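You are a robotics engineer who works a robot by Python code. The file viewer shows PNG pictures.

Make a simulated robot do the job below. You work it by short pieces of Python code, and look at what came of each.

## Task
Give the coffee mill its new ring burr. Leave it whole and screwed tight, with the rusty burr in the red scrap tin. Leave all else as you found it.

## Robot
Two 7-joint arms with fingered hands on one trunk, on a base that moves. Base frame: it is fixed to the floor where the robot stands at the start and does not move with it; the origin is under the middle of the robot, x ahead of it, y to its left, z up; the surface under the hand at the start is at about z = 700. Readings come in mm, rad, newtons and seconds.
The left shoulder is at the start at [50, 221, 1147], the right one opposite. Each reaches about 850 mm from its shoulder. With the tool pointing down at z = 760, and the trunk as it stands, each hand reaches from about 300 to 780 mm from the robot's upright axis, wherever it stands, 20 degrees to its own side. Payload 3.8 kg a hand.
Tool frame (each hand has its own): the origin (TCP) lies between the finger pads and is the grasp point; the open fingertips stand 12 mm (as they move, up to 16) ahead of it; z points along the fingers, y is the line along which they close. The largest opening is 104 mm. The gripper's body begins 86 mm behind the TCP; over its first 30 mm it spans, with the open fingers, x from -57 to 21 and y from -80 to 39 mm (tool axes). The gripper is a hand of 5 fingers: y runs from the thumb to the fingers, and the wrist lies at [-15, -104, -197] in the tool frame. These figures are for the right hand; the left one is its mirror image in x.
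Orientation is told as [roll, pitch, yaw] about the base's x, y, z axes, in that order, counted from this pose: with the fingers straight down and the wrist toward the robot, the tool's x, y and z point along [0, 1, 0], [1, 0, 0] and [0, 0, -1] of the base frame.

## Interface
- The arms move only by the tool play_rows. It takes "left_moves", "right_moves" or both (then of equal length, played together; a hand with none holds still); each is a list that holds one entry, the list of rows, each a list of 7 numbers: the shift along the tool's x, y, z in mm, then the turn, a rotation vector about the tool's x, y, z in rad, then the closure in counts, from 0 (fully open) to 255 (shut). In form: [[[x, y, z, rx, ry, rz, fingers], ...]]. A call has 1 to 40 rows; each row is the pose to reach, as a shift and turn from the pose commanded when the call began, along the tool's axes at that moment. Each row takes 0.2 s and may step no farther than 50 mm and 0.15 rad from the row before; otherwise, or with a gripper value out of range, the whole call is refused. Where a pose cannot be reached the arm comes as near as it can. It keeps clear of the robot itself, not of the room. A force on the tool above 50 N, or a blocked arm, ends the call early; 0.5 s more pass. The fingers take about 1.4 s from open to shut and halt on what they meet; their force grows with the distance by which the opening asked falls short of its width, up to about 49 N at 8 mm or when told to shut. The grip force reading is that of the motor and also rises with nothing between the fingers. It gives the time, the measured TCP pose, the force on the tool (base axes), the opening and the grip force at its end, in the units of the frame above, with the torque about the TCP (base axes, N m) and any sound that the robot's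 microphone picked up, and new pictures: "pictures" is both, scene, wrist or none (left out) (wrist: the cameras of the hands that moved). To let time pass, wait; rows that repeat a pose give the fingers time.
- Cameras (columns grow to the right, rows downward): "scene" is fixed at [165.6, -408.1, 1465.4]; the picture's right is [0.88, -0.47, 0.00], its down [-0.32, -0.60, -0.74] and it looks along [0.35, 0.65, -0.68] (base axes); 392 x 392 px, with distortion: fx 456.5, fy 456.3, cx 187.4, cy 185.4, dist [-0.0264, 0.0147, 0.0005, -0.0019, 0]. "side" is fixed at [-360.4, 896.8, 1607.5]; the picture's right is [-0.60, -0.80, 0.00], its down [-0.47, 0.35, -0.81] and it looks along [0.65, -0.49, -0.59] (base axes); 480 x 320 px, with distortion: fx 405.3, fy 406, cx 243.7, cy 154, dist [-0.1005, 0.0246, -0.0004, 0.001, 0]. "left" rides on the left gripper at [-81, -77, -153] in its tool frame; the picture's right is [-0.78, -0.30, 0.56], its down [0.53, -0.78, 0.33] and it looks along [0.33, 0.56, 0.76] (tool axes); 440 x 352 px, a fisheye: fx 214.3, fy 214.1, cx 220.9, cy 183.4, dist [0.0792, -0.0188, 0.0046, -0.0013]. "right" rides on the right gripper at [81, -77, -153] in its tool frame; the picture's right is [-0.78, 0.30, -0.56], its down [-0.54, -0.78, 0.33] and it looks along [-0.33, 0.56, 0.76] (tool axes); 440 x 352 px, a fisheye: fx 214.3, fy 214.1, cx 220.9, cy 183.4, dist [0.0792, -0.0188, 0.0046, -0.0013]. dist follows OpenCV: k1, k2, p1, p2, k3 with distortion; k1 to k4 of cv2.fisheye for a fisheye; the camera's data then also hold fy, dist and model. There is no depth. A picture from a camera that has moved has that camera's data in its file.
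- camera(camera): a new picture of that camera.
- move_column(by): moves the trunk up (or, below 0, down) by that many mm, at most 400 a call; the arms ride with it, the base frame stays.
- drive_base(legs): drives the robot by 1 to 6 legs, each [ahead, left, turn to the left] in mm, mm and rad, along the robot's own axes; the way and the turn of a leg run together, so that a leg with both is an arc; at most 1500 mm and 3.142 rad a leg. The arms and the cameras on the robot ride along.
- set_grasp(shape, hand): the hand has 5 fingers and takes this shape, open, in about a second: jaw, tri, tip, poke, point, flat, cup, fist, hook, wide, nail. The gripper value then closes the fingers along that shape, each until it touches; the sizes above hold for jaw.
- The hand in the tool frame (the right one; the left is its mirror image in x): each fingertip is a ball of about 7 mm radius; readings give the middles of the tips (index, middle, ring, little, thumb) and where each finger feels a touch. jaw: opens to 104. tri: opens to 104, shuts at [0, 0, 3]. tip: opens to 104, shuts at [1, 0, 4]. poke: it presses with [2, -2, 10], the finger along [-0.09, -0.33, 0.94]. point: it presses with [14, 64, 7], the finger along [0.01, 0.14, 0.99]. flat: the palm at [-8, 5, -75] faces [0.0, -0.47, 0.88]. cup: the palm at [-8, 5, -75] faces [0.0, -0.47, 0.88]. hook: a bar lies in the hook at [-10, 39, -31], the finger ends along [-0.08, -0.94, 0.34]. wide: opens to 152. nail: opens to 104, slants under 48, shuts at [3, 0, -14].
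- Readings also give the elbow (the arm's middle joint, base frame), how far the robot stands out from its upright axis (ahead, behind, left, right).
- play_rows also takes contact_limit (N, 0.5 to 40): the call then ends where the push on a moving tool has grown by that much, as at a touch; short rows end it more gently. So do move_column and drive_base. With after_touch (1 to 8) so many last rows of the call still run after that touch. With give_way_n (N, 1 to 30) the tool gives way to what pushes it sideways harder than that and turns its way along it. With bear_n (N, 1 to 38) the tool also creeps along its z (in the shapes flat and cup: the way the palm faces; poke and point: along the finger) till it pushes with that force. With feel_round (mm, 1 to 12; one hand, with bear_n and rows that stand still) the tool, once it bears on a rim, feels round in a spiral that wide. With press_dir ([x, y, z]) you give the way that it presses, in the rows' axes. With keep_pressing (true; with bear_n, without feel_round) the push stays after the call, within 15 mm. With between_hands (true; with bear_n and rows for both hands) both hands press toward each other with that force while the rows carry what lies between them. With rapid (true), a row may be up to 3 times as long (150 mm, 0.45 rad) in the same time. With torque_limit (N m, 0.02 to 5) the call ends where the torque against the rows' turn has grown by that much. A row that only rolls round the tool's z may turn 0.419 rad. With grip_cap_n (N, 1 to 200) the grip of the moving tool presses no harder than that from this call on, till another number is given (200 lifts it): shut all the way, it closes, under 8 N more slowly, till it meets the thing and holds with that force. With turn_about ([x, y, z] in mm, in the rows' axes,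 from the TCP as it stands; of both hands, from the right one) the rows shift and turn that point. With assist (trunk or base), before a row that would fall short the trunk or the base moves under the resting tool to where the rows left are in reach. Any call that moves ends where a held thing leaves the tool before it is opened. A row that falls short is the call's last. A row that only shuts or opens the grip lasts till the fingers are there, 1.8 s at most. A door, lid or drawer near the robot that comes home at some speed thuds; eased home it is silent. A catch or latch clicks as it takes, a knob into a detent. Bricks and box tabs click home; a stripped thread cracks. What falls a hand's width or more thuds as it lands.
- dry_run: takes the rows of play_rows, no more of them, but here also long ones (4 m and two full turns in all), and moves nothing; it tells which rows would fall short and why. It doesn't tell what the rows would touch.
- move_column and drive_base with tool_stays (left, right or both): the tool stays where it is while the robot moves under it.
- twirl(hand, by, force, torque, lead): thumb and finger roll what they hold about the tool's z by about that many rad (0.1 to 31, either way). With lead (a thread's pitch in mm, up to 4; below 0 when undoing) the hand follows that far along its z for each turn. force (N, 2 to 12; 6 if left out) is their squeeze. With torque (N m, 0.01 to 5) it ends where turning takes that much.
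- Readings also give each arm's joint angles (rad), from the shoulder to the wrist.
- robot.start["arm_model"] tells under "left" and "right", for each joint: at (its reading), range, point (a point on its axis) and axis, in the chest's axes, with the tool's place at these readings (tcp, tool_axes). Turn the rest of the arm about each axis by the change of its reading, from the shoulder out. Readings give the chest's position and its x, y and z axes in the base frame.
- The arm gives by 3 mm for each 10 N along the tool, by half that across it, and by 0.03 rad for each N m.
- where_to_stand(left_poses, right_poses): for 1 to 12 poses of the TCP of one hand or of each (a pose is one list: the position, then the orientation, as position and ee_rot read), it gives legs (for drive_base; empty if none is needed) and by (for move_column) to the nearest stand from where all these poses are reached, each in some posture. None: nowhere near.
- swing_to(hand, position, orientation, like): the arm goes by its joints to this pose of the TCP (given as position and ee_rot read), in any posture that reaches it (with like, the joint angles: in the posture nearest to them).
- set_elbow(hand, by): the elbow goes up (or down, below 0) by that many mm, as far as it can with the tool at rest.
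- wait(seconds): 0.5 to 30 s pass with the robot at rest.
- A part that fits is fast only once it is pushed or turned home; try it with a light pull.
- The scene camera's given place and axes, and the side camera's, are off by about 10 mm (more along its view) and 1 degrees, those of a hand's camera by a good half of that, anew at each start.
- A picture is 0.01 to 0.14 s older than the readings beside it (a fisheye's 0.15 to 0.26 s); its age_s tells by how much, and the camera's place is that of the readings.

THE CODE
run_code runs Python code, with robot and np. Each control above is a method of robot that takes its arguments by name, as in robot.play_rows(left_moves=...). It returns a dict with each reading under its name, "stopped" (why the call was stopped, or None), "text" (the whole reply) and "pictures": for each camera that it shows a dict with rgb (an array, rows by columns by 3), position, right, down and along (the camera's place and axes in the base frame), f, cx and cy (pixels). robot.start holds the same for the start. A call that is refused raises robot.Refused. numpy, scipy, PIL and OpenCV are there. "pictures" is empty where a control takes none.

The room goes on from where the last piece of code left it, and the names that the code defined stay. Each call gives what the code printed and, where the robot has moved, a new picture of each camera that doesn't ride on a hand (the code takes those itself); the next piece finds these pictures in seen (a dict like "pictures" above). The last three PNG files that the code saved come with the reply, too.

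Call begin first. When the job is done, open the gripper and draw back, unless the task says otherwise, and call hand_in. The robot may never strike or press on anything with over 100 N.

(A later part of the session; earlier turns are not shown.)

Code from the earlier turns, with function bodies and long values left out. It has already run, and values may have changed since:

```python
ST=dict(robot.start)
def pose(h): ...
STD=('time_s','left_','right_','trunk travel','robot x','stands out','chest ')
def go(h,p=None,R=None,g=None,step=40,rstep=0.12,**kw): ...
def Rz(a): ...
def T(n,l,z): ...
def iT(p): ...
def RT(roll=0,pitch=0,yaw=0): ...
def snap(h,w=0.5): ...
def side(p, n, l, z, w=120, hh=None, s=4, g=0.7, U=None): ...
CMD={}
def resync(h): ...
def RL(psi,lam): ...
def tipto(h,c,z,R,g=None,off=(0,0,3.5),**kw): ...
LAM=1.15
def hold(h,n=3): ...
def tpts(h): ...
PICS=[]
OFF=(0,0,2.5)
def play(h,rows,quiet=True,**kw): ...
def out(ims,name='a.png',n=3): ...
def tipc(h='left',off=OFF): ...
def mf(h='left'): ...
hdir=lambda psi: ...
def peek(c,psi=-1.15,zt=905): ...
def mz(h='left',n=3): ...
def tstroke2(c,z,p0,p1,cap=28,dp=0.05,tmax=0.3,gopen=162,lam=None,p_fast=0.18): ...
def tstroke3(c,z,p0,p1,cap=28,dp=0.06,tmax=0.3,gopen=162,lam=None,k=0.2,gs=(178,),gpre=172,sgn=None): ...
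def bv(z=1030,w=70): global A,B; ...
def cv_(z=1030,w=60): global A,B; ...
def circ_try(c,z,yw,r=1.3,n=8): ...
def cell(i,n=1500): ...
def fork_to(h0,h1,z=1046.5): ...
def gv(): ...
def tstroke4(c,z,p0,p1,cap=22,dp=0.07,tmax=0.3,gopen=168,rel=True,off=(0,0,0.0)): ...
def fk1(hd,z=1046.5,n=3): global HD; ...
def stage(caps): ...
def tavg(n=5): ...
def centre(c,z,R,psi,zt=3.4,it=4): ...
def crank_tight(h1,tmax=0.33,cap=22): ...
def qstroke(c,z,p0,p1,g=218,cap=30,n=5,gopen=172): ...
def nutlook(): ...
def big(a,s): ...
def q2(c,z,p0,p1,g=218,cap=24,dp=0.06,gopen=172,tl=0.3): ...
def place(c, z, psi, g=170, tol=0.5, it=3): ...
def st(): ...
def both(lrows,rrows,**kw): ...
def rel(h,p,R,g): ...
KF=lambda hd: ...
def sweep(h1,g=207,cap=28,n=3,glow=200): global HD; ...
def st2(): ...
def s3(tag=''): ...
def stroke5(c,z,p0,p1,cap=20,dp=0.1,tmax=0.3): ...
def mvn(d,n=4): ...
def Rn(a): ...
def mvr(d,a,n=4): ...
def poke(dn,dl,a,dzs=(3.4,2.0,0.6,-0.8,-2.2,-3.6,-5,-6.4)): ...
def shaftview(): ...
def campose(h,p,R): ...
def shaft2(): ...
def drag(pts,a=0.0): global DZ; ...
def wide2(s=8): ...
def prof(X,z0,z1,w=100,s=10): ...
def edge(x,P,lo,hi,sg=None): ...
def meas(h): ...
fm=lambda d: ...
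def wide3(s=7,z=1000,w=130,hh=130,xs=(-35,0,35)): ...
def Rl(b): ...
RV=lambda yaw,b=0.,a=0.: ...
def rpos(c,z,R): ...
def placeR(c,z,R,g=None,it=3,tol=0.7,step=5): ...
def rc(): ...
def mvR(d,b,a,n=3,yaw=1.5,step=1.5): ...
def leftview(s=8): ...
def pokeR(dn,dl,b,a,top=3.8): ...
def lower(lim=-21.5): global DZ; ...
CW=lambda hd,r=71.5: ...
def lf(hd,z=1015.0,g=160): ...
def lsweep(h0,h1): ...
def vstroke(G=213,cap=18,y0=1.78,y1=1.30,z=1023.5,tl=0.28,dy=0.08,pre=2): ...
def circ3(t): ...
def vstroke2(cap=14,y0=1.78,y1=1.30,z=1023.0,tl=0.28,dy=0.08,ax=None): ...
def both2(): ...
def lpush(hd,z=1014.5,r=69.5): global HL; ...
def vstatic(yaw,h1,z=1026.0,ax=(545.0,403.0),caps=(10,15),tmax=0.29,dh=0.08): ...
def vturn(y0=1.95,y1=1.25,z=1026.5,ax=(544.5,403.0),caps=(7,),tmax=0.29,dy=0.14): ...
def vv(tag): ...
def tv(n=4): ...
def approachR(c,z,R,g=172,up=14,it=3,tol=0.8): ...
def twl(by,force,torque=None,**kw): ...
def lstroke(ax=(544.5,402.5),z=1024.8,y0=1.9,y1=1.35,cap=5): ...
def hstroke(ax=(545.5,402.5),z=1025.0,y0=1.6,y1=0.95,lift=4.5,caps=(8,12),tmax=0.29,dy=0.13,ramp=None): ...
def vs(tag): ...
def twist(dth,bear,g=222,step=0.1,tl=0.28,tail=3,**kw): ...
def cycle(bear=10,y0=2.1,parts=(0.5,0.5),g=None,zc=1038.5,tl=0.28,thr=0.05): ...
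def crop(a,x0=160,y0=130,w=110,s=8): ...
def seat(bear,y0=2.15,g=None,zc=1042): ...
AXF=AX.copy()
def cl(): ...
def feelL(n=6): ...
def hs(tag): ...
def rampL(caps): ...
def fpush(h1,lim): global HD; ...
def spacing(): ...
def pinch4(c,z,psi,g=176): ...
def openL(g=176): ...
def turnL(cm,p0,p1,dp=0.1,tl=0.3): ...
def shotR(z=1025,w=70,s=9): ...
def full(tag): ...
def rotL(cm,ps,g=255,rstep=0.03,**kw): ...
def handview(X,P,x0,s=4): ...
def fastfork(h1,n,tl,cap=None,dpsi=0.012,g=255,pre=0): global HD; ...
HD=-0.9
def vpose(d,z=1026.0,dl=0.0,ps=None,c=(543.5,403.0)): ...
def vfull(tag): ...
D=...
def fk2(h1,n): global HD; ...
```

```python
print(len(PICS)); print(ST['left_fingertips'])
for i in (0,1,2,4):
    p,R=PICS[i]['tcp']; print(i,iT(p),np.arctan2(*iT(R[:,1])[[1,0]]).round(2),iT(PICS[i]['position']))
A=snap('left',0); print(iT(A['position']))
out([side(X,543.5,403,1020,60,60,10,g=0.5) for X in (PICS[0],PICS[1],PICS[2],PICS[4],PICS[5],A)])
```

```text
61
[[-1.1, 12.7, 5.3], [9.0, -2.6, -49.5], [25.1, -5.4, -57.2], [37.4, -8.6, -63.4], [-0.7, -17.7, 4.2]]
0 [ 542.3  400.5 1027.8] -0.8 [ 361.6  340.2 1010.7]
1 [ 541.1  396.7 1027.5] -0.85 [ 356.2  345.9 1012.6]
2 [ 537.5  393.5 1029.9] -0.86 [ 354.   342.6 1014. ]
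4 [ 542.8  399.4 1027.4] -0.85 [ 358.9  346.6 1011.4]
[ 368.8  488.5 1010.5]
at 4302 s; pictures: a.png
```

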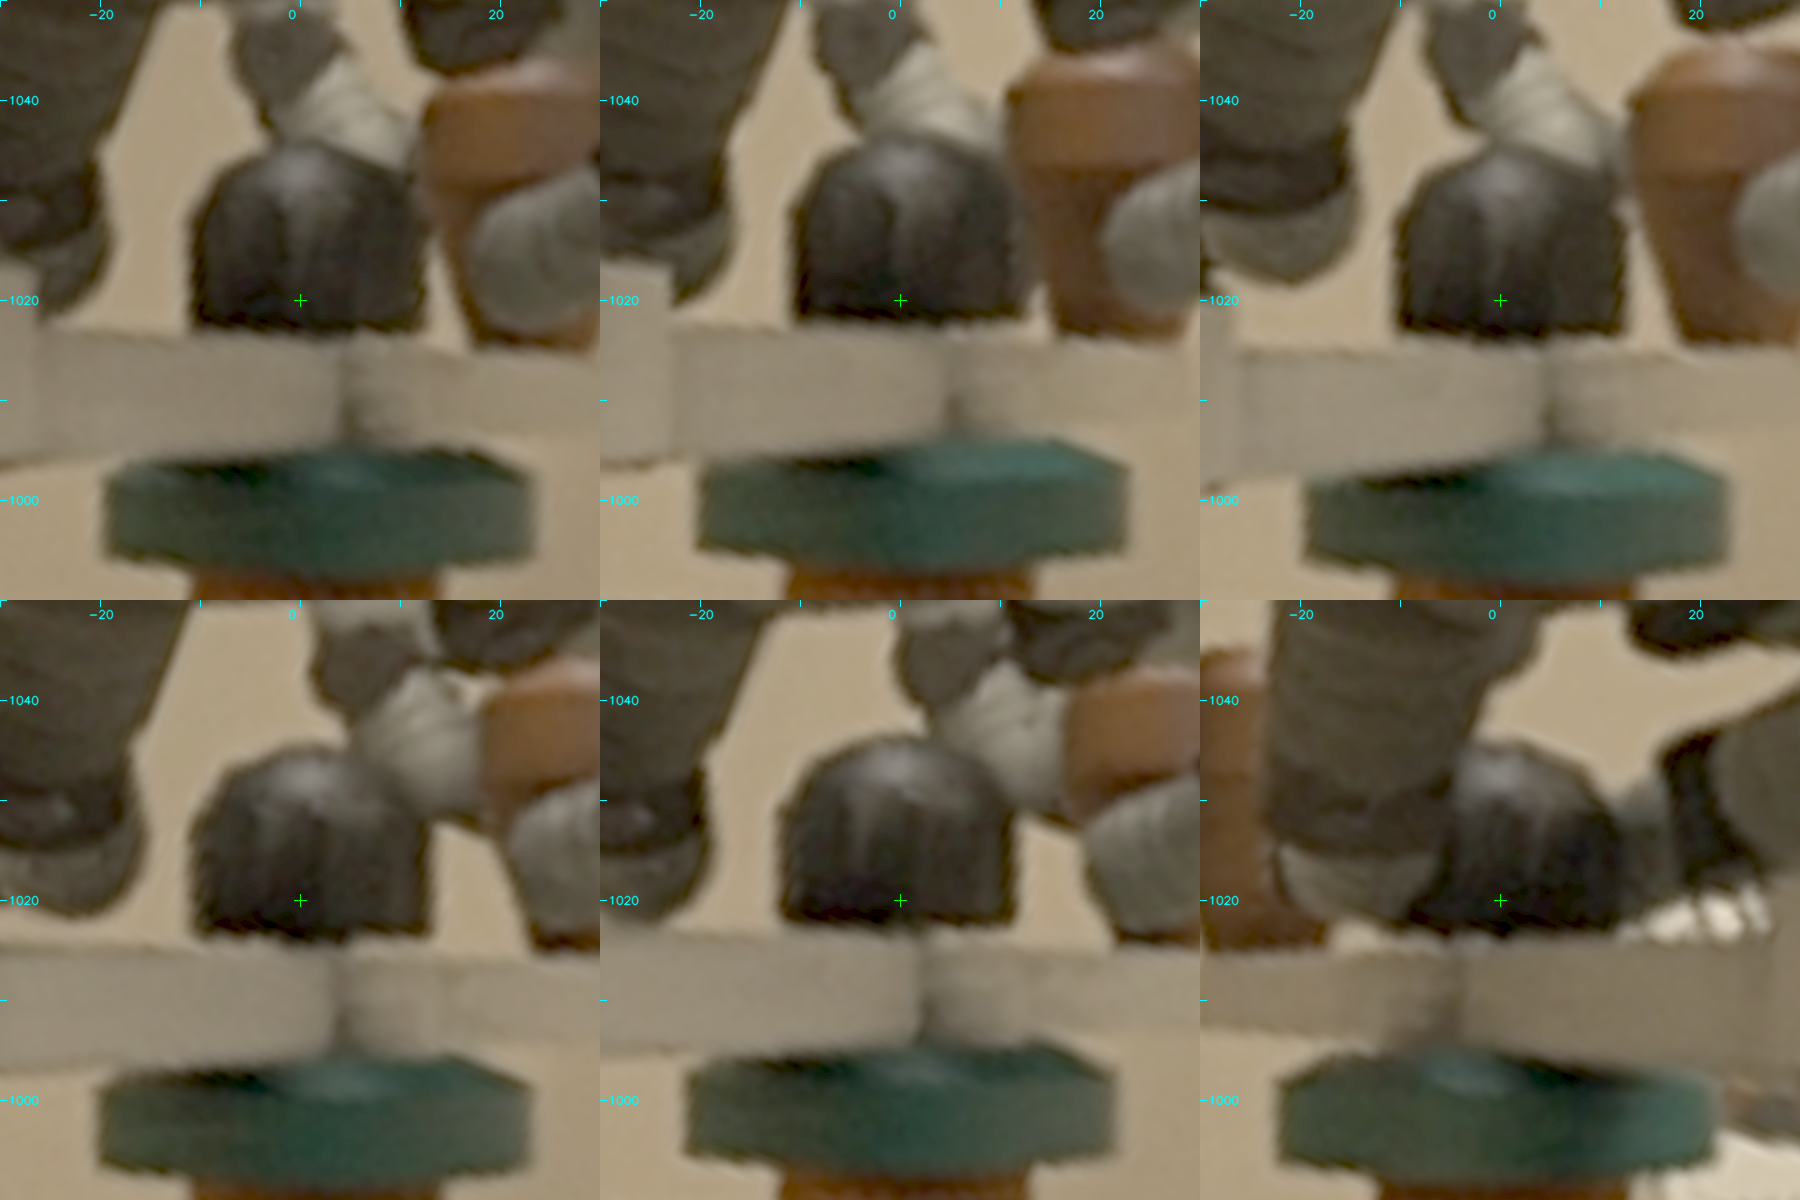

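```python
play('left',[[0,0,0,0,0,0,160]],grip_cap_n=40); hold('left',2)
print(fork_to(HD,-0.9)); HD=-0.9
def one(tag,i=0):
    f=ST['left_fingertips']; t=tpts('left'); RF=mf('right'); ft=-(RF[0]*-np.sin(HD)+RF[1]*np.cos(HD))*0.0765
    d=None if t[i] is None else round(float(np.linalg.norm(np.array(f[i])-t[i])),1)
    print(tag,'gf',ST['left_grip_force'],'ball',f[i],'touch',t[i],'d',d,'F',iT(ST['left_ft_force']).round(1).tolist(),'mf',mf('left').round(1).tolist(),'fk %.2f'%ft,'tip',tipc().round(1).tolist(),(ST.get('stopped') or '')[:50])
    return mf('left')
go('left',*vpose(1.5,1026,dl=0),160,step=2); hold('left',2); one('start')
for dl in (-6,-9,-11,-13,-15,-17,-19,-21):
    go('left',*vpose(1.5,1026,dl=dl),160,step=1.5); hold('left',3); F=one('dl%g'%dl)
    if np.linalg.norm(F)>11 or F[2]<-2: break
DL=dl
out([shotR(1025,90,7),side(snap('left',0),543.5,403,1025,70,70,9,g=0.5)])
```

```text
-0.36 [-0.2  0.2  0.2] [] 
-0.79 [ 0.2  0.  -0.1] [] 
-0.9 [ 0.4  0.4 -0. ] [(1, [-5.5, 19.5, 3.8])] 
True
start gf 0.1 ball [-0.4, 27.9, 4.3] touch None d None F [-0.4, 0.2, 0.2] mf [0.1, -0.4, -0.4] fk -0.00 tip [543.8, 401.6, 1027.9] 
dl-6 gf 0.1 ball [-0.4, 27.9, 4.3] touch None d None F [0.8, 0.5, -0.2] mf [-0.1, -0.2, -0.0] fk 0.02 tip [544.9, 408.1, 1026.6] 
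dl-9 gf 0.1 ball [-0.4, 27.9, 4.3] touch [-0.4, 21.1, 3.1] d 6.9 F [-0.5, 0.1, 0.5] mf [0.0, -0.4, 0.2] fk -0.02 tip [543.5, 410.1, 1026.4] 
dl-11 gf 0.0 ball [0.1, 25.9, 3.8] touch [-1.0, 20.7, 2.4] d 5.5 F [0.4, -1.0, -0.1] mf [0.1, -0.6, 0.2] fk 0.02 tip [545.3, 413.4, 1026.4] 
dl-13 gf 0.0 ball [-0.3, 27.3, 4.3] touch [-0.4, 21.5, 3.3] d 5.9 F [-0.1, -0.9, 0.4] mf [-0.4, -0.9, 0.2] fk -0.01 tip [542.4, 414.4, 1026.3] 
dl-15 gf 0.1 ball [-0.3, 27.3, 4.3] touch [-0.2, 22.3, 3.4] d 5.1 F [0.7, -2.1, -0.4] mf [0.1, -2.4, -0.2] fk 0.02 tip [543.5, 415.7, 1025.6] 
dl-17 gf 0.1 ball [-0.3, 27.3, 4.3] touch [0.0, 22.2, 3.0] d 5.3 F [-1.0, -3.9, 0.3] mf [0.0, -3.4, 0.1] fk 0.01 tip [544.2, 418.4, 1026.0] 
dl-19 gf 0.1 ball [-0.9, 27.3, 4.5] touch [0.1, 24.5, 3.1] d 3.3 F [0.2, -5.1, -0.5] mf [0.3, -5.2, -0.6] fk -0.02 tip [544.6, 418.5, 1026.7] 
dl-21 gf 0.0 ball [-0.3, 27.1, 3.3] touch [0.9, 23.8, 3.0] d 3.5 F [0.0, -8.1, -1.0] mf [-0.2, -7.0, -0.9] fk -0.01 tip [544.1, 418.3, 1026.6]
at 4325 s; pictures: scene, side, a.png
```

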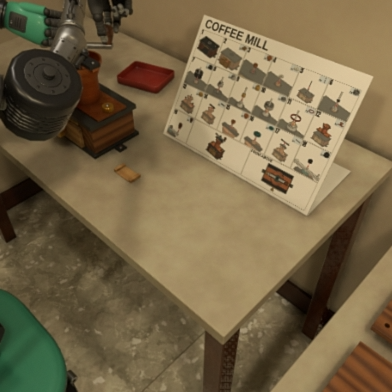

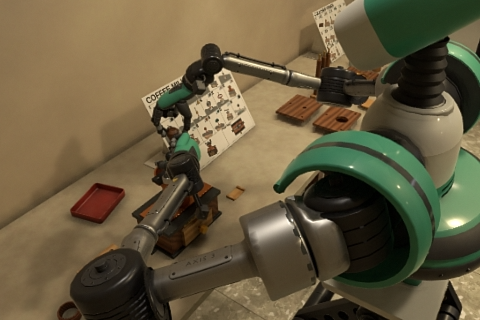

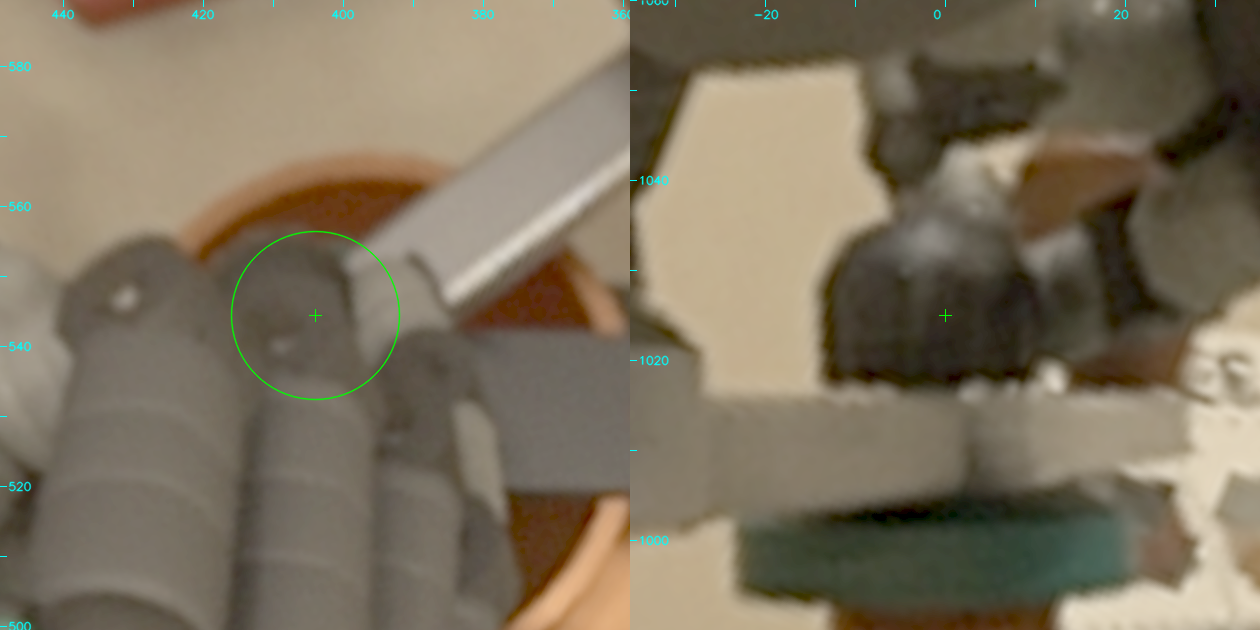

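```python
r=fastfork(-0.45,3,0.08,dpsi=0.004,g=160); one('a')
if not r.get('stopped'):
    r=fastfork(0.08,4,0.08,dpsi=0.004,g=160); one('b')
hold('left',3); one('hold')
out([shotR(1025,90,7),side(snap('left',0),543.5,403,1025,70,70,9,g=0.5)])
```

```text
dt 1.7 hd -0.45 None ["left joints allow a turn about the tool's z of: [3.84, -2.094]", "right joints allow a turn about the tool's z of: [2.269, -0.524]"]
a gf 0.0 ball [-0.3, 27.1, 3.3] touch [-0.3, 26.3, 4.0] d 1.1 F [-1.1, -5.3, -0.3] mf [-0.2, -7.0, -0.9] fk -0.01 tip [543.9, 420.4, 1028.0] 
dt 1.7 hd 0.08 None ["left joints allow a turn about the tool's z of: [3.84, -1.92]", "right joints allow a turn about the tool's z of: [0.0, 0.0]"]
b gf 0.1 ball [-0.1, 29.0, 4.5] touch [-0.5, 28.0, 3.3] d 1.6 F [1.6, -3.9, 0.3] mf [-0.2, -7.0, -0.9] fk -0.01 tip [547.8, 421.9, 1026.6] 
hold gf 0.0 ball [0.2, 28.4, 4.0] touch [0.0, 26.0, 2.9] d 2.6 F [2.7, -5.0, 0.4] mf [2.3, -4.6, 0.4] fk -0.03 tip [547.7, 421.8, 1027.4]
at 4329 s; pictures: scene, side, a.png
```

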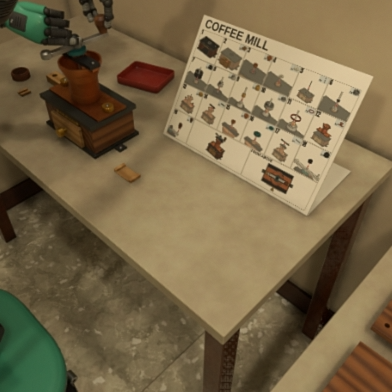

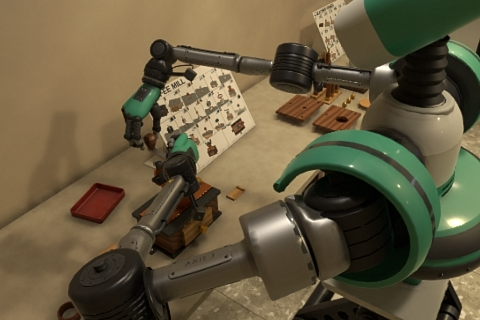

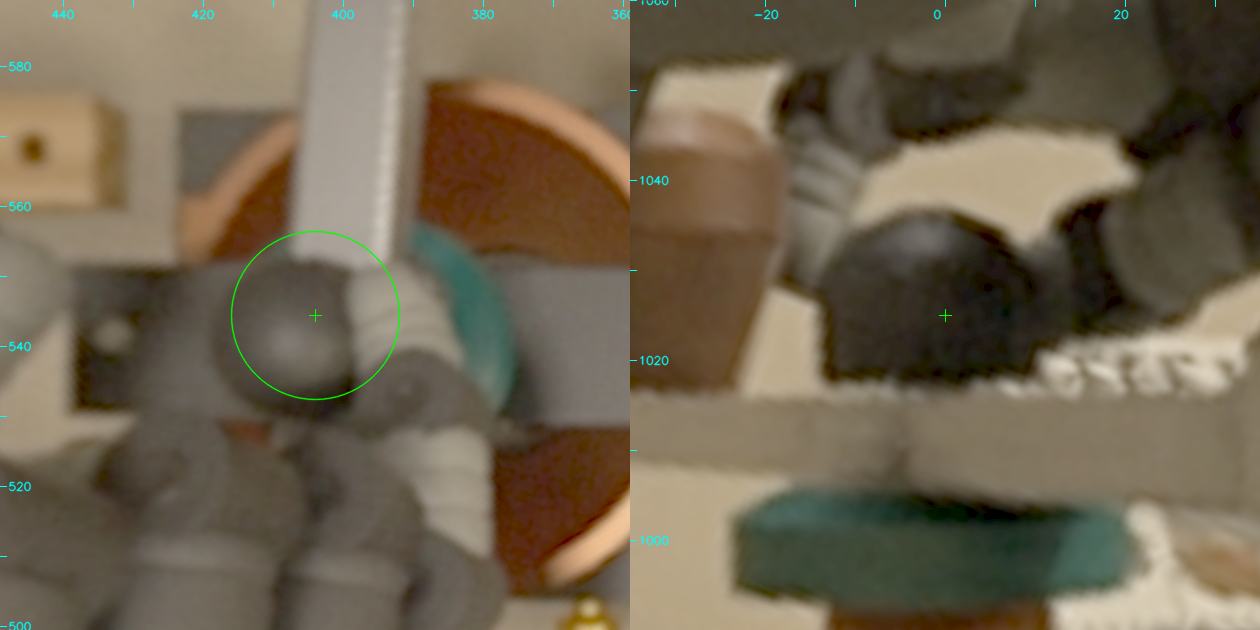

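```python
go('left',*vpose(1.5,1027,dl=0),160,step=3); hold('left',2)
print(fork_to(HD,-0.9)); HD=-0.9
go('left',*vpose(8,1025.0,dl=-0.5),170,step=2); go('left',*vpose(6,1024.5,dl=-0.5),170,step=1); hold('left',2); vfull('in')
def keep(nt=548.5,zt=1024.3,gain=0.8,mx=2.5):
    t=tipc(); e=np.clip(np.array([nt-t[0],0,zt-t[2]])*gain,-mx,mx); p,R=CMD['left']
    return p+T(*e),R
def vok():
    t=tpts('left'); F=iT(ST['left_ft_force'])
    return t[0] is not None and t[4] is not None and spacing()>16.5 and -2.5<F[2]<9 and np.linalg.norm(F)<26 and F[0]>-2 and not ST.get('stopped')
play('left',[[0,0,0,0,0,0,255]],grip_cap_n=4); hold('left',2); vfull('4')
for c in (6,8,10,13):
    if not vok(): print('halt'); break
    p,R=keep(); row=rel('left',p,R,255); play('left',[row]*3,grip_cap_n=c); vfull(c)
out([shotR(1025,90,7),side(snap('left',0),543.5,403,1025,70,70,9,g=0.5)])
```

```text
-0.36 [-0.4  0.1 -0.4] [] 
-0.79 [0.2 0.2 0. ] [] 
-0.9 [-0.4 -0.2 -0.4] [] 
True
in gf 0.0 sp 48.6 bz 4.1 3.6 tI None tT None [] F [0.0, 0.1, -0.1] tau 0.01 fk 0.03 tip [549.4, 401.0, 1024.3] 
4 gf 3.9 sp 32.2 bz 3.4 3.4 tI [-1.0, 11.2, 3.1] tT [-1.0, -12.9, 1.2] [] F [0.2, -0.2, 0.5] tau -0.00 fk 0.04 tip [549.6, 401.3, 1024.3] 
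6 gf 5.8 sp 29.7 bz 4.6 2.5 tI [-0.7, 11.5, 2.8] tT [-0.8, -10.9, 1.1] [] F [0.4, -0.1, 1.3] tau 0.03 fk -0.04 tip [547.5, 403.1, 1022.9] 
8 gf 8.4 sp 21.1 bz 3.1 1.8 tI [-2.1, 10.6, 0.6] tT [-1.1, -10.4, 0.5] [] F [2.2, 0.4, -0.1] tau 0.02 fk -0.00 tip [551.0, 402.6, 1026.5] 
10 gf 10.3 sp 19.5 bz 3.2 2.0 tI [-1.6, 9.4, -1.0] tT [-1.5, -10.0, -2.3] [] F [6.1, 0.1, 1.4] tau -0.05 fk 0.06 tip [552.8, 401.8, 1025.1] 
13 gf 13.4 sp 17.4 bz 3.5 1.7 tI None tT None [] F [12.8, -2.4, 3.0] tau -0.04 fk 0.04 tip [551.1, 403.8, 1025.9]
at 4347 s; pictures: scene, side, a.png
```

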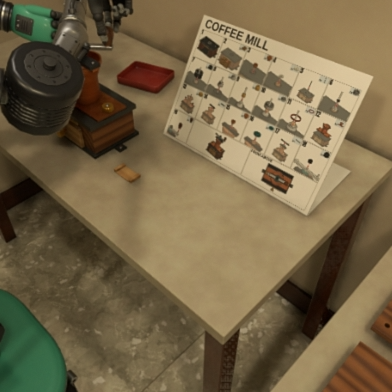

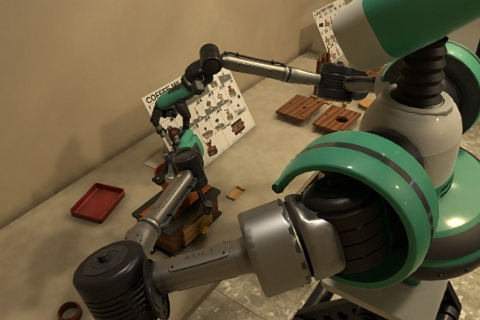

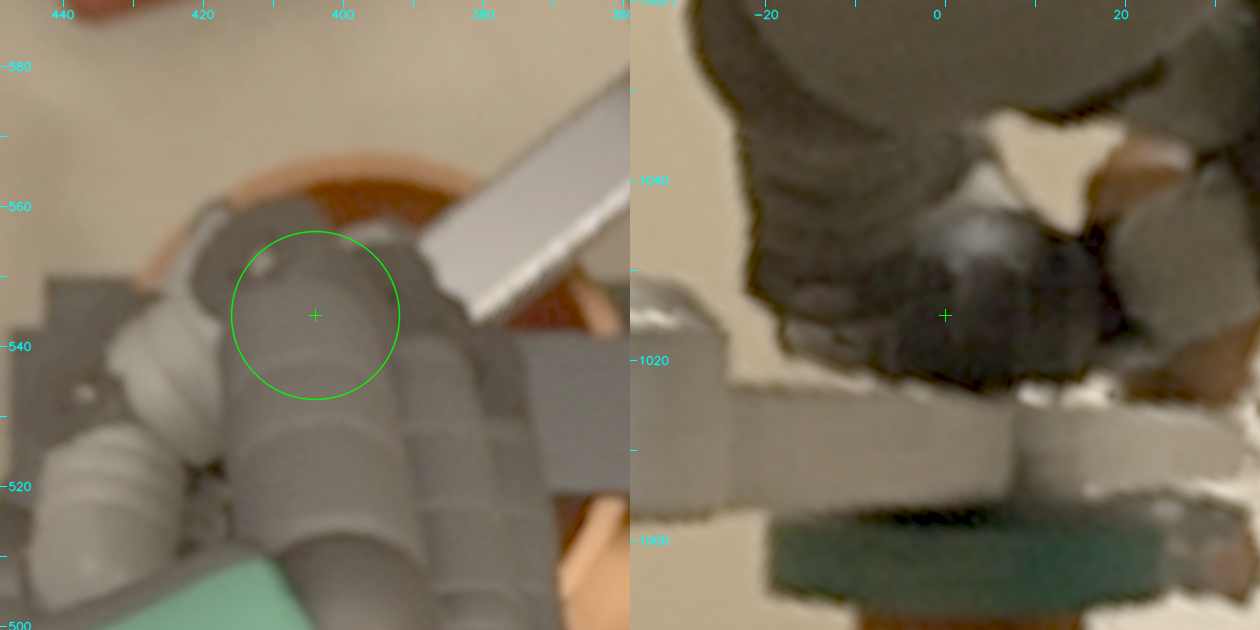

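```python
hold('left',3); vfull('hold')
fk2(-0.55,4); F=vfull('hd-0.55')
if F[0]>4:
    r=fastfork(0.08,5,0.15,dpsi=0.004); vfull('end'); hold('left',3); vfull('hold')
out([shotR(1025,90,7),side(snap('left',0),543.5,403,1025,70,70,9,g=0.5)])
```

```text
>> stopped in row 3 (left hand): the held thing left the tool; the commanded pose is now the measured one
hold gf 12.7 sp -7.6 bz 1.0 -4.3 tI [-0.5, 1.5, 0.1] tT None [] F [-0.8, -5.8, 0.2] tau -0.02 fk 0.03 tip [539.4, 392.1, 1026.2] stopped in row 3 (left hand): the held thing left 
hd-0.55 gf 13.3 sp -0.7 bz 3.4 -1.3 tI None tT None [] F [-1.6, -7.0, 0.9] tau -0.01 fk 0.11 tip [538.7, 393.0, 1025.0]
at 4352 s; pictures: scene, side, a.png
```

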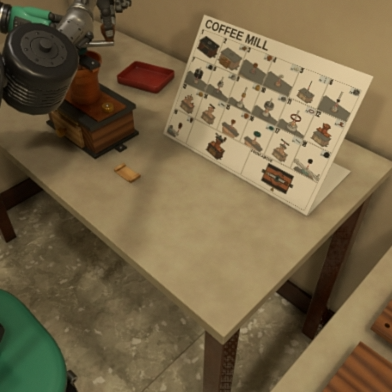

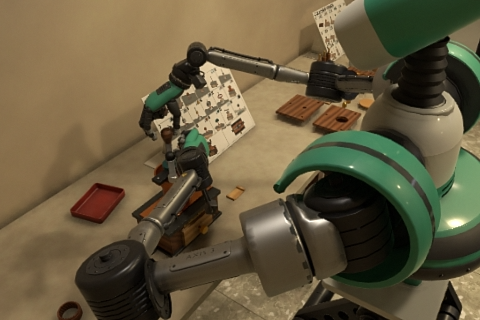

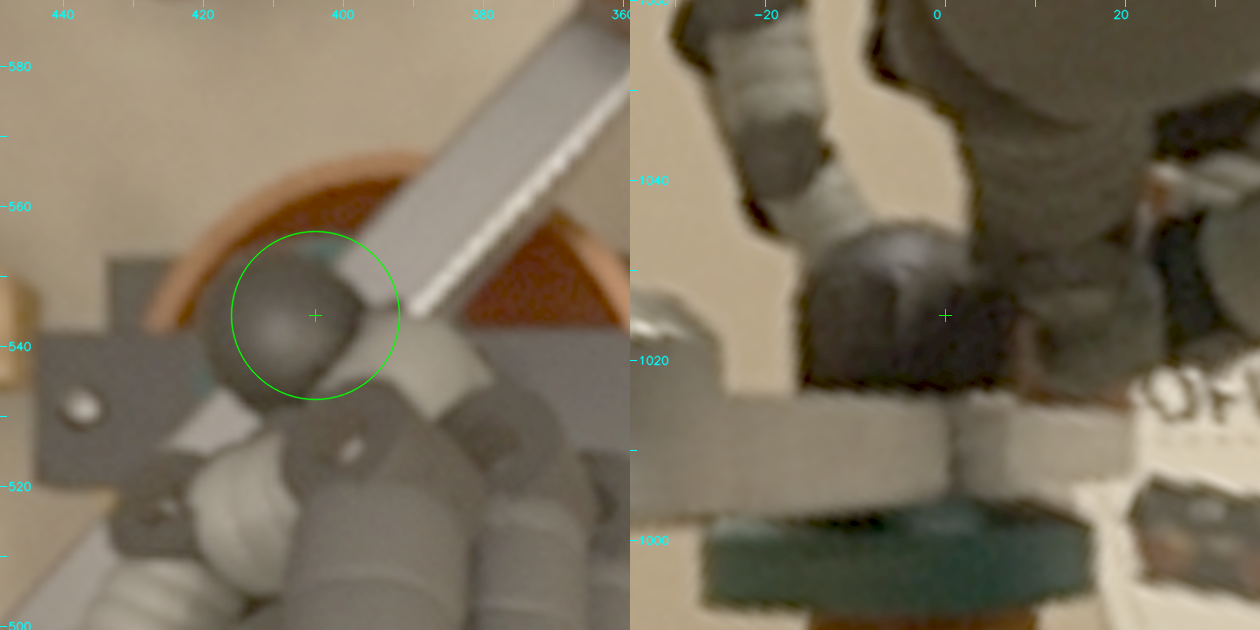

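```python
p,R=CMD['left']; go('left',p+T(-3,-5,0),R,255,step=2,grip_cap_n=3); hold('left',2); vfull('a')
p,R=CMD['left']; go('left',p+T(-22,-2,8),R,255,step=3,contact_limit=5); hold('left',2); vfull('b')
if np.linalg.norm(mf('left'))<1.5:
    p,R=CMD['left']; go('left',p+T(-10,5,10),R,255,step=4); play('left',[[0,0,0,0,0,0,160]]); hold('left',3); vfull('c')
    print(iT(pose('left')[0]-CMD['left'][0])); resync('left')
out([shotR(1025,90,7),side(snap('left',0),543.5,403,1025,70,70,9,g=0.5)])
```

```text
a gf 2.8 sp 0.7 bz 3.2 -0.5 tI None tT None [] F [0.6, -3.4, 0.8] tau 0.04 fk 0.09 tip [537.4, 388.1, 1025.7] 
   >> stopped in row 3 (left hand): the force on the tool changed by as much as was asked; the commanded pose now lies on the row's line, as far along as the tool got
b gf 2.9 sp 2.3 bz 3.2 0.7 tI None tT None [] F [-1.2, -2.2, 0.2] tau 0.01 fk 0.04 tip [533.3, 389.5, 1026.0]
at 4356 s; pictures: scene, side, a.png
```

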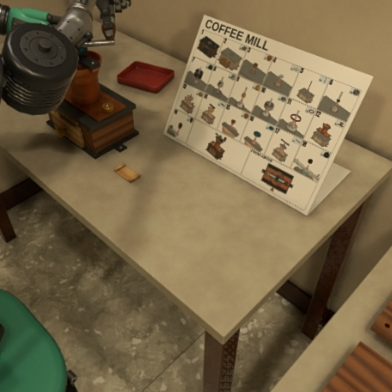

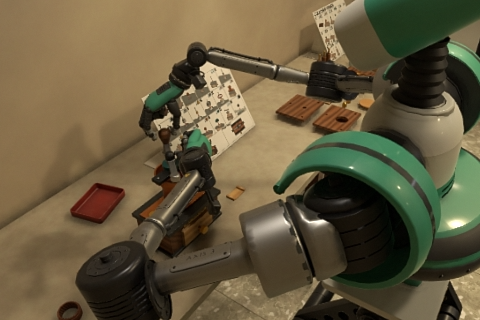

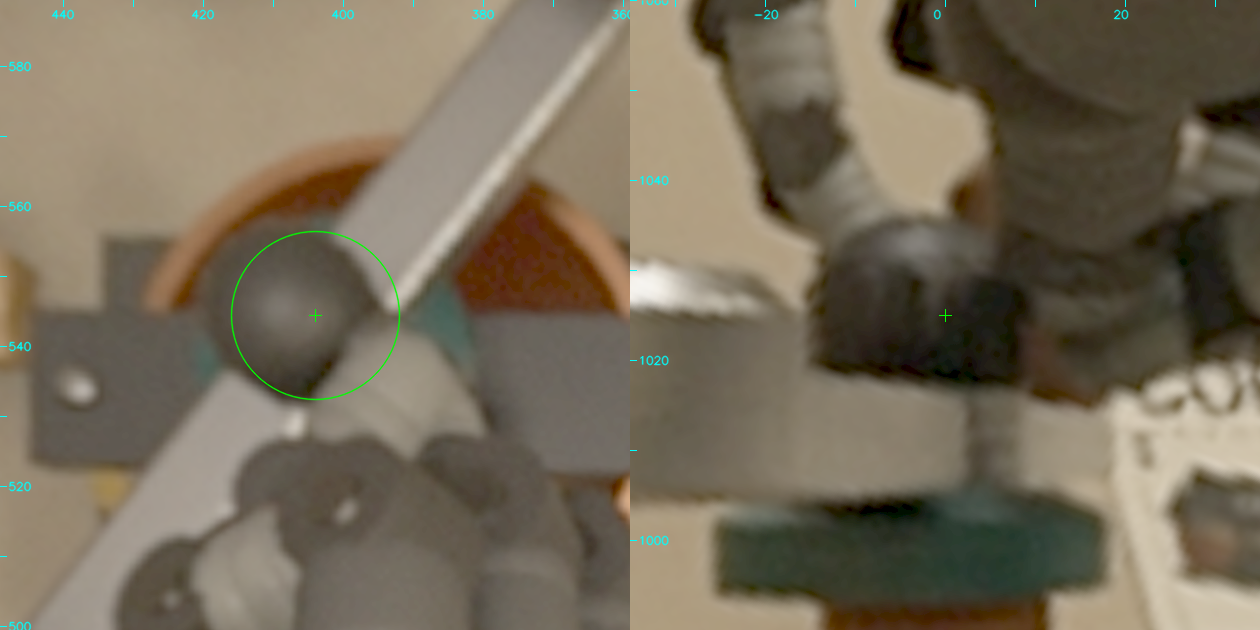

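```python
for d in ((0,-3,2),(-2,-2,3),(-3,0,4),(-6,0,6),(-10,0,8)):
    p,R=CMD['left']; go('left',p+T(*d),R,255,step=2); hold('left',2); F=vfull(d)
    if np.linalg.norm(mf('left'))>5: break
if np.linalg.norm(mf('left'))<1.5:
    p,R=CMD['left']; go('left',p+T(-10,5,10),R,255,step=4); play('left',[[0,0,0,0,0,0,160]]); hold('left',3); vfull('c')
    print(iT(pose('left')[0]-CMD['left'][0])); resync('left')
out([shotR(1025,90,7),side(snap('left',0),543.5,403,1025,70,70,9,g=0.5)])
```

```text
(0, -3, 2) gf 3.0 sp 3.0 bz 3.2 2.0 tI None tT None [] F [-2.0, -0.6, -0.4] tau -0.02 fk 0.02 tip [535.9, 388.4, 1027.4] 
(-2, -2, 3) gf 2.8 sp 4.1 bz 3.2 0.6 tI None tT None [] F [-0.5, -0.8, 0.8] tau 0.00 fk 0.06 tip [533.2, 385.1, 1030.5] 
(-3, 0, 4) gf 3.0 sp 4.1 bz 3.2 0.6 tI None tT None [] F [0.6, -0.5, -0.5] tau 0.05 fk 0.01 tip [531.3, 386.7, 1035.4] 
(-6, 0, 6) gf 3.4 sp 4.1 bz 3.2 0.6 tI None tT None [] F [0.4, 0.3, 0.0] tau -0.01 fk -0.02 tip [524.6, 386.0, 1040.9] 
(-10, 0, 8) gf 3.2 sp 4.1 bz 3.2 0.6 tI None tT None [] F [0.4, -0.8, -0.8] tau 0.04 fk 0.04 tip [512.9, 386.0, 1049.1] 
c gf 0.1 sp 52.6 bz 4.0 3.4 tI None tT None [] F [-0.3, 0.4, -0.3] tau -0.02 fk -0.03 tip [504.4, 389.7, 1060.0] 
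[2.1 0.3 1. ]
at 4367 s; pictures: scene, side, a.png
```

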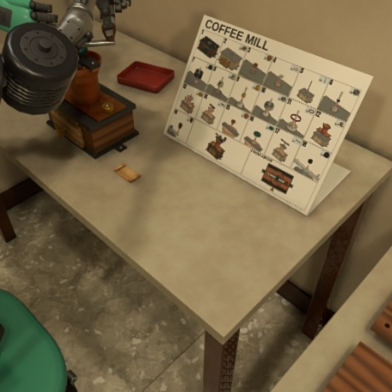

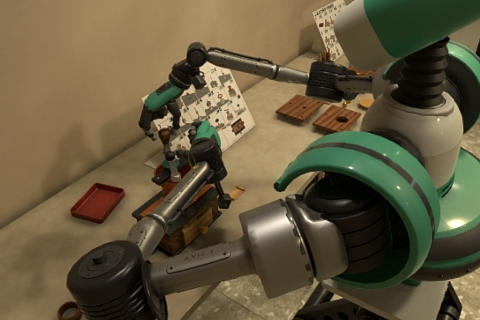

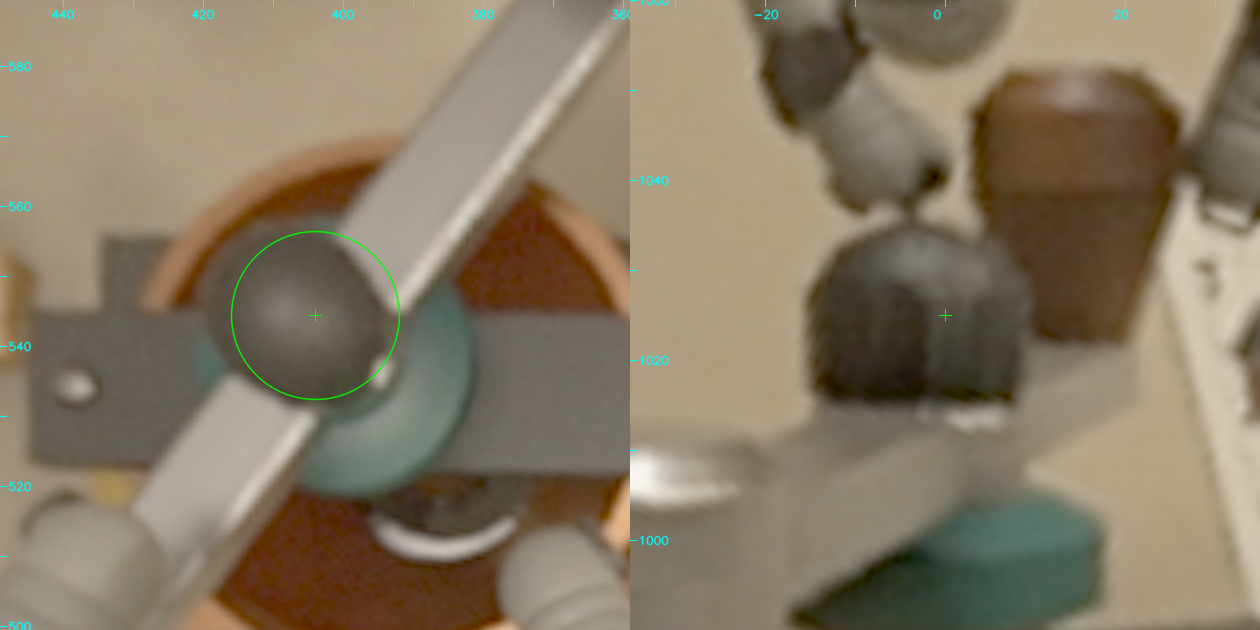

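```python
PS=-1.75
tipto('left',(530,404),1045,RL(PS,LAM),165,off=OFF,step=8,rstep=0.06)
tipto('left',(544.5,404),1040,RL(PS,LAM),165,off=OFF,step=6)
tipto('left',(544.5,404),1026,RL(PS,LAM),165,off=OFF,step=4,contact_limit=3); hold('left',2); print(tipc(),mf('left'))
print(fork_to(HD,-0.95)); HD=-0.95
fk2(-0.40,5)
def centre(c,z,psi,tries=3):
    c=np.array(c,float)
    for k in range(tries):
        cm=place(c,z,psi,g=174)
        play('left',[[0,0,0,0,0,0,255]],grip_cap_n=4); hold('left',1); a=tavg(3)
        if a is None: print('no touch'); openL(174); return None
        dz=(a[:,2].mean()-3.2)*3.2; dy=a[:,1].mean(); print('try',k,'dz %.1f dy %.1f sp %.1f'%(dz,dy,spacing()),tipc().round(1))
        if abs(dz)<1.5: return c
        openL(174); c=c+np.clip(dz,-3,3)*0.8*hdir(psi)
    return None
def impact(h1,n,tl,cap,dpsi=0.004,gopen=172):
    global HD
    hs_=list(np.linspace(HD,h1,n+1)[1:])
    rr=[rel('right',T(*KF(hd),1046.5),RT(0,0,hd+1.5),165) for hd in hs_]
    p,R=CMD['left']; c=p+R@np.array(OFF); lr=[]
    for k in range(n):
        R2=Rz(-dpsi*(k+1))@R; lr.append(rel('left',c-R2@np.array(OFF),R2,255))
    lr+=[lr[-1],lr[-1][:6]+[gopen],lr[-1][:6]+[gopen]]; rr+=[rr[-1]]*3
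    t0=ST['time_s']; r=both(lr,rr,torque_limit=tl,grip_cap_n=cap,rapid=True,after_touch=2)
    p=iT(pose('right')[0]); HD=float(np.arctan2(p[1]-AXF[1],p[0]-AXF[0])) if r.get('stopped') else h1
    print('dt %.1f'%(ST['time_s']-t0),'hd %.2f'%HD,r.get('stopped'),[ln for ln in r['text'].split('\n') if not ln.startswith(STD) and 'joints allow' not in ln][:3]); return r
c=centre((544.5,404.5),1025.5,PS)
if c is not None:
    for cp in (7,10): play('left',[[0,0,0,0,0,0,255]]*2,grip_cap_n=cp); ok=full(cp)
    try:
        if ok and spacing()>31: impact(0.08,2,0.15,10); full('end')
    except robot.Refused as e: print('REF',e)
play('left',[[0,0,0,0,0,0,172]]); hold('left',2)
out([shotR(1025,90,7),side(snap('left',0),543.5,403,1025,70,70,9,g=0.5)])
```

```text
[ 545.4  405.6 1024.9] [0.  0.2 0.4]
-0.95 [ 0.2 -0.2  0. ] [] 
True
try 0 dz 2.1 dy 0.2 sp 34.2 [ 544.8  405.1 1027.5]
try 1 dz 0.1 dy -0.2 sp 34.9 [ 546.5  403.7 1025.1]
7 gap 16.5 gf 7.6 bI [-0.3, 14.8, 4.4] bT [-0.4, -16.7, 3.4] tI [-1.0, 12.5, 3.5] tT [0.3, -11.5, 2.5] F [1.9, 0.1, 0.6] Mz 0.01 fk 0.04 tip [546.6, 404.0, 1025.0] 
10 gap 15.9 gf 9.9 bI [-1.0, 12.5, 3.3] bT [0.1, -14.0, 2.2] tI [-0.8, 11.5, 3.3] tT [-0.2, -11.1, 1.9] F [0.1, 0.9, 0.7] Mz 0.01 fk -0.01 tip [545.6, 405.1, 1025.3]
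at 4392 s; pictures: scene, side, a.png
```

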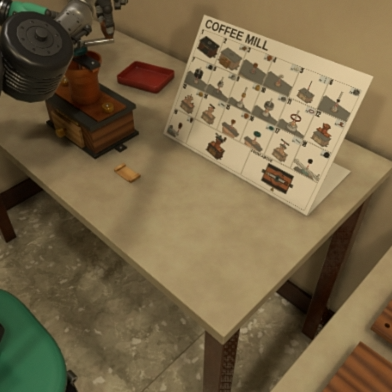

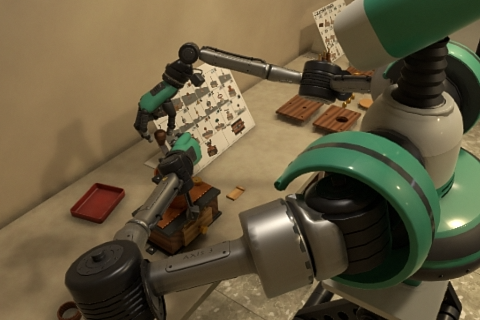

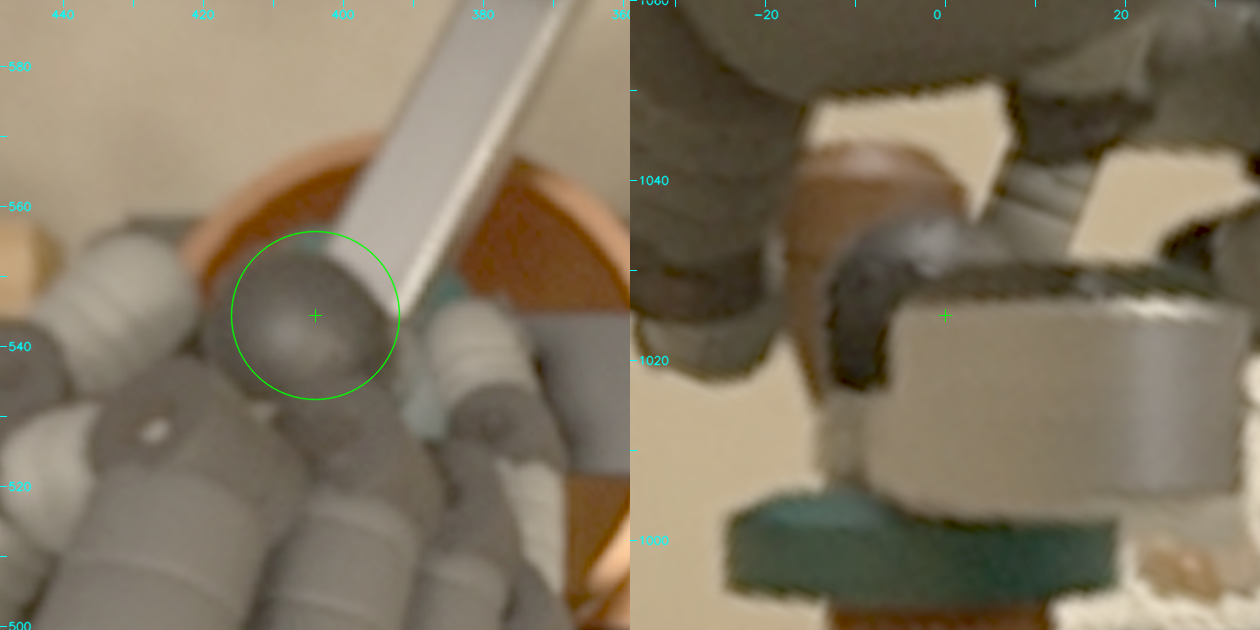

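```python
c=centre(c,1025.5,PS)
if c is not None:
    play('left',[[0,0,0,0,0,0,255]]*2,grip_cap_n=8); ok=full(8)
    try:
        if ok: impact(0.08,2,0.12,10); full('end')
    except robot.Refused as e: print('REF',e)
play('left',[[0,0,0,0,0,0,172]]); hold('left',2)
out([shotR(1025,90,7),side(snap('left',0),543.5,403,1025,70,70,9,g=0.5)])
```

```text
try 0 dz -3.8 dy -0.9 sp 36.4 [ 546.3  403.  1027.2]
try 1 dz -2.2 dy -0.9 sp 35.7 [ 544.5  404.5 1025.4]
try 2 dz 3.3 dy -0.5 sp 35.4 [ 541.7  405.  1026.5]
at 4417 s; pictures: scene, side, a.png
```

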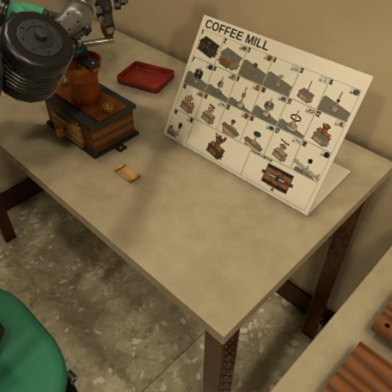

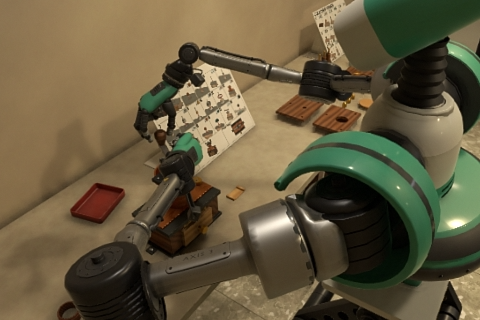

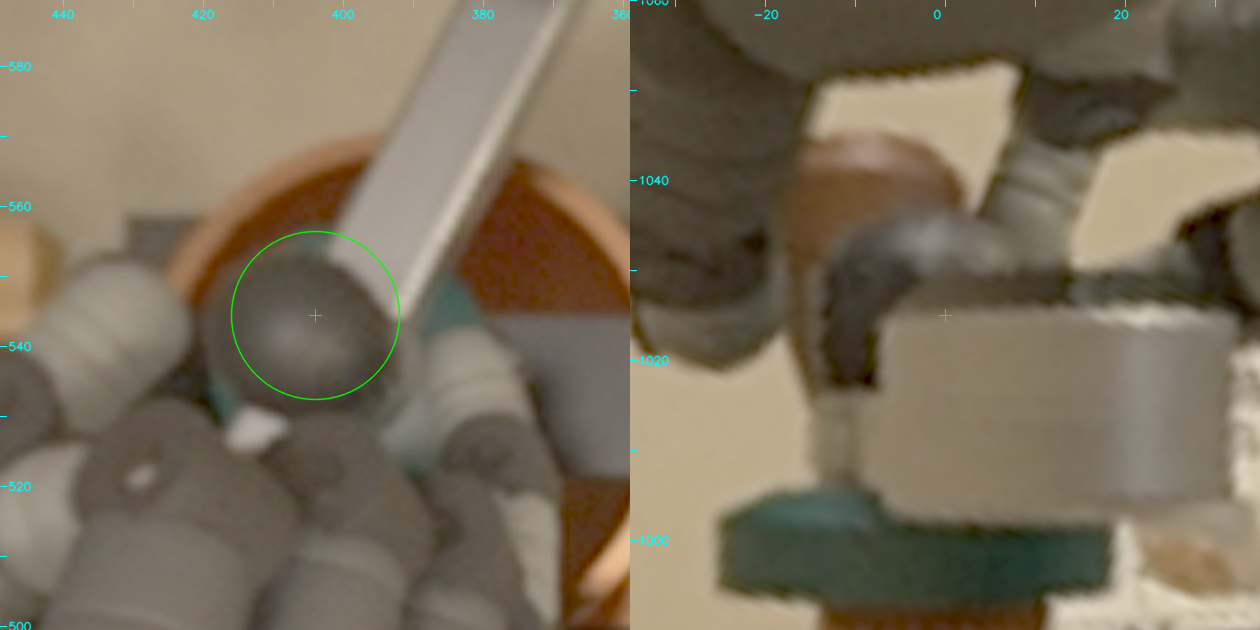

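```python
def centre(c,z,psi,tries=4,lo=-3.5,hi=0.8):
    c=np.array(c,float)
    for k in range(tries):
        cm=place(c,z,psi,g=174,it=2)
        play('left',[[0,0,0,0,0,0,255]],grip_cap_n=4); a=tavg(3)
        if a is None: print('no touch'); openL(174); return None
        dz=(a[:,2].mean()-3.2)*3.2; dy=a[:,1].mean(); print('try',k,'dz %.1f dy %.1f sp %.1f'%(dz,dy,spacing()),tipc().round(1))
        if lo<dz<hi: return c
        play('left',[[0,0,0,0,0,0,174]]); c=c+np.clip(dz+1.2,-3,3)*0.6*hdir(psi)
    return None
c=centre((544.0,404.5),1025.5,PS)
if c is not None:
    play('left',[[0,0,0,0,0,0,255]]*2,grip_cap_n=8); ok=full(8)
    try:
        if ok: impact(0.08,2,0.12,10); full('end')
    except robot.Refused as e: print('REF',e)
play('left',[[0,0,0,0,0,0,172]]); hold('left',2)
out([shotR(1025,90,7),side(snap('left',0),543.5,403,1025,70,70,9,g=0.5)])
```

```text
try 0 dz -2.6 dy -0.6 sp 36.3 [ 543.7  404.4 1023.9]
8 gap 19.4 gf 7.9 bI [0.3, 16.3, 4.0] bT [-0.1, -18.2, 3.2] tI [-1.3, 12.5, 3.0] tT [0.0, -12.9, 2.6] F [0.1, -0.9, 0.4] Mz 0.01 fk 0.02 tip [543.8, 404.5, 1024.0] 
REF after_touch goes with contact_limit, without assist, and is less than the rows
at 4424 s; pictures: scene, side, a.png
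```

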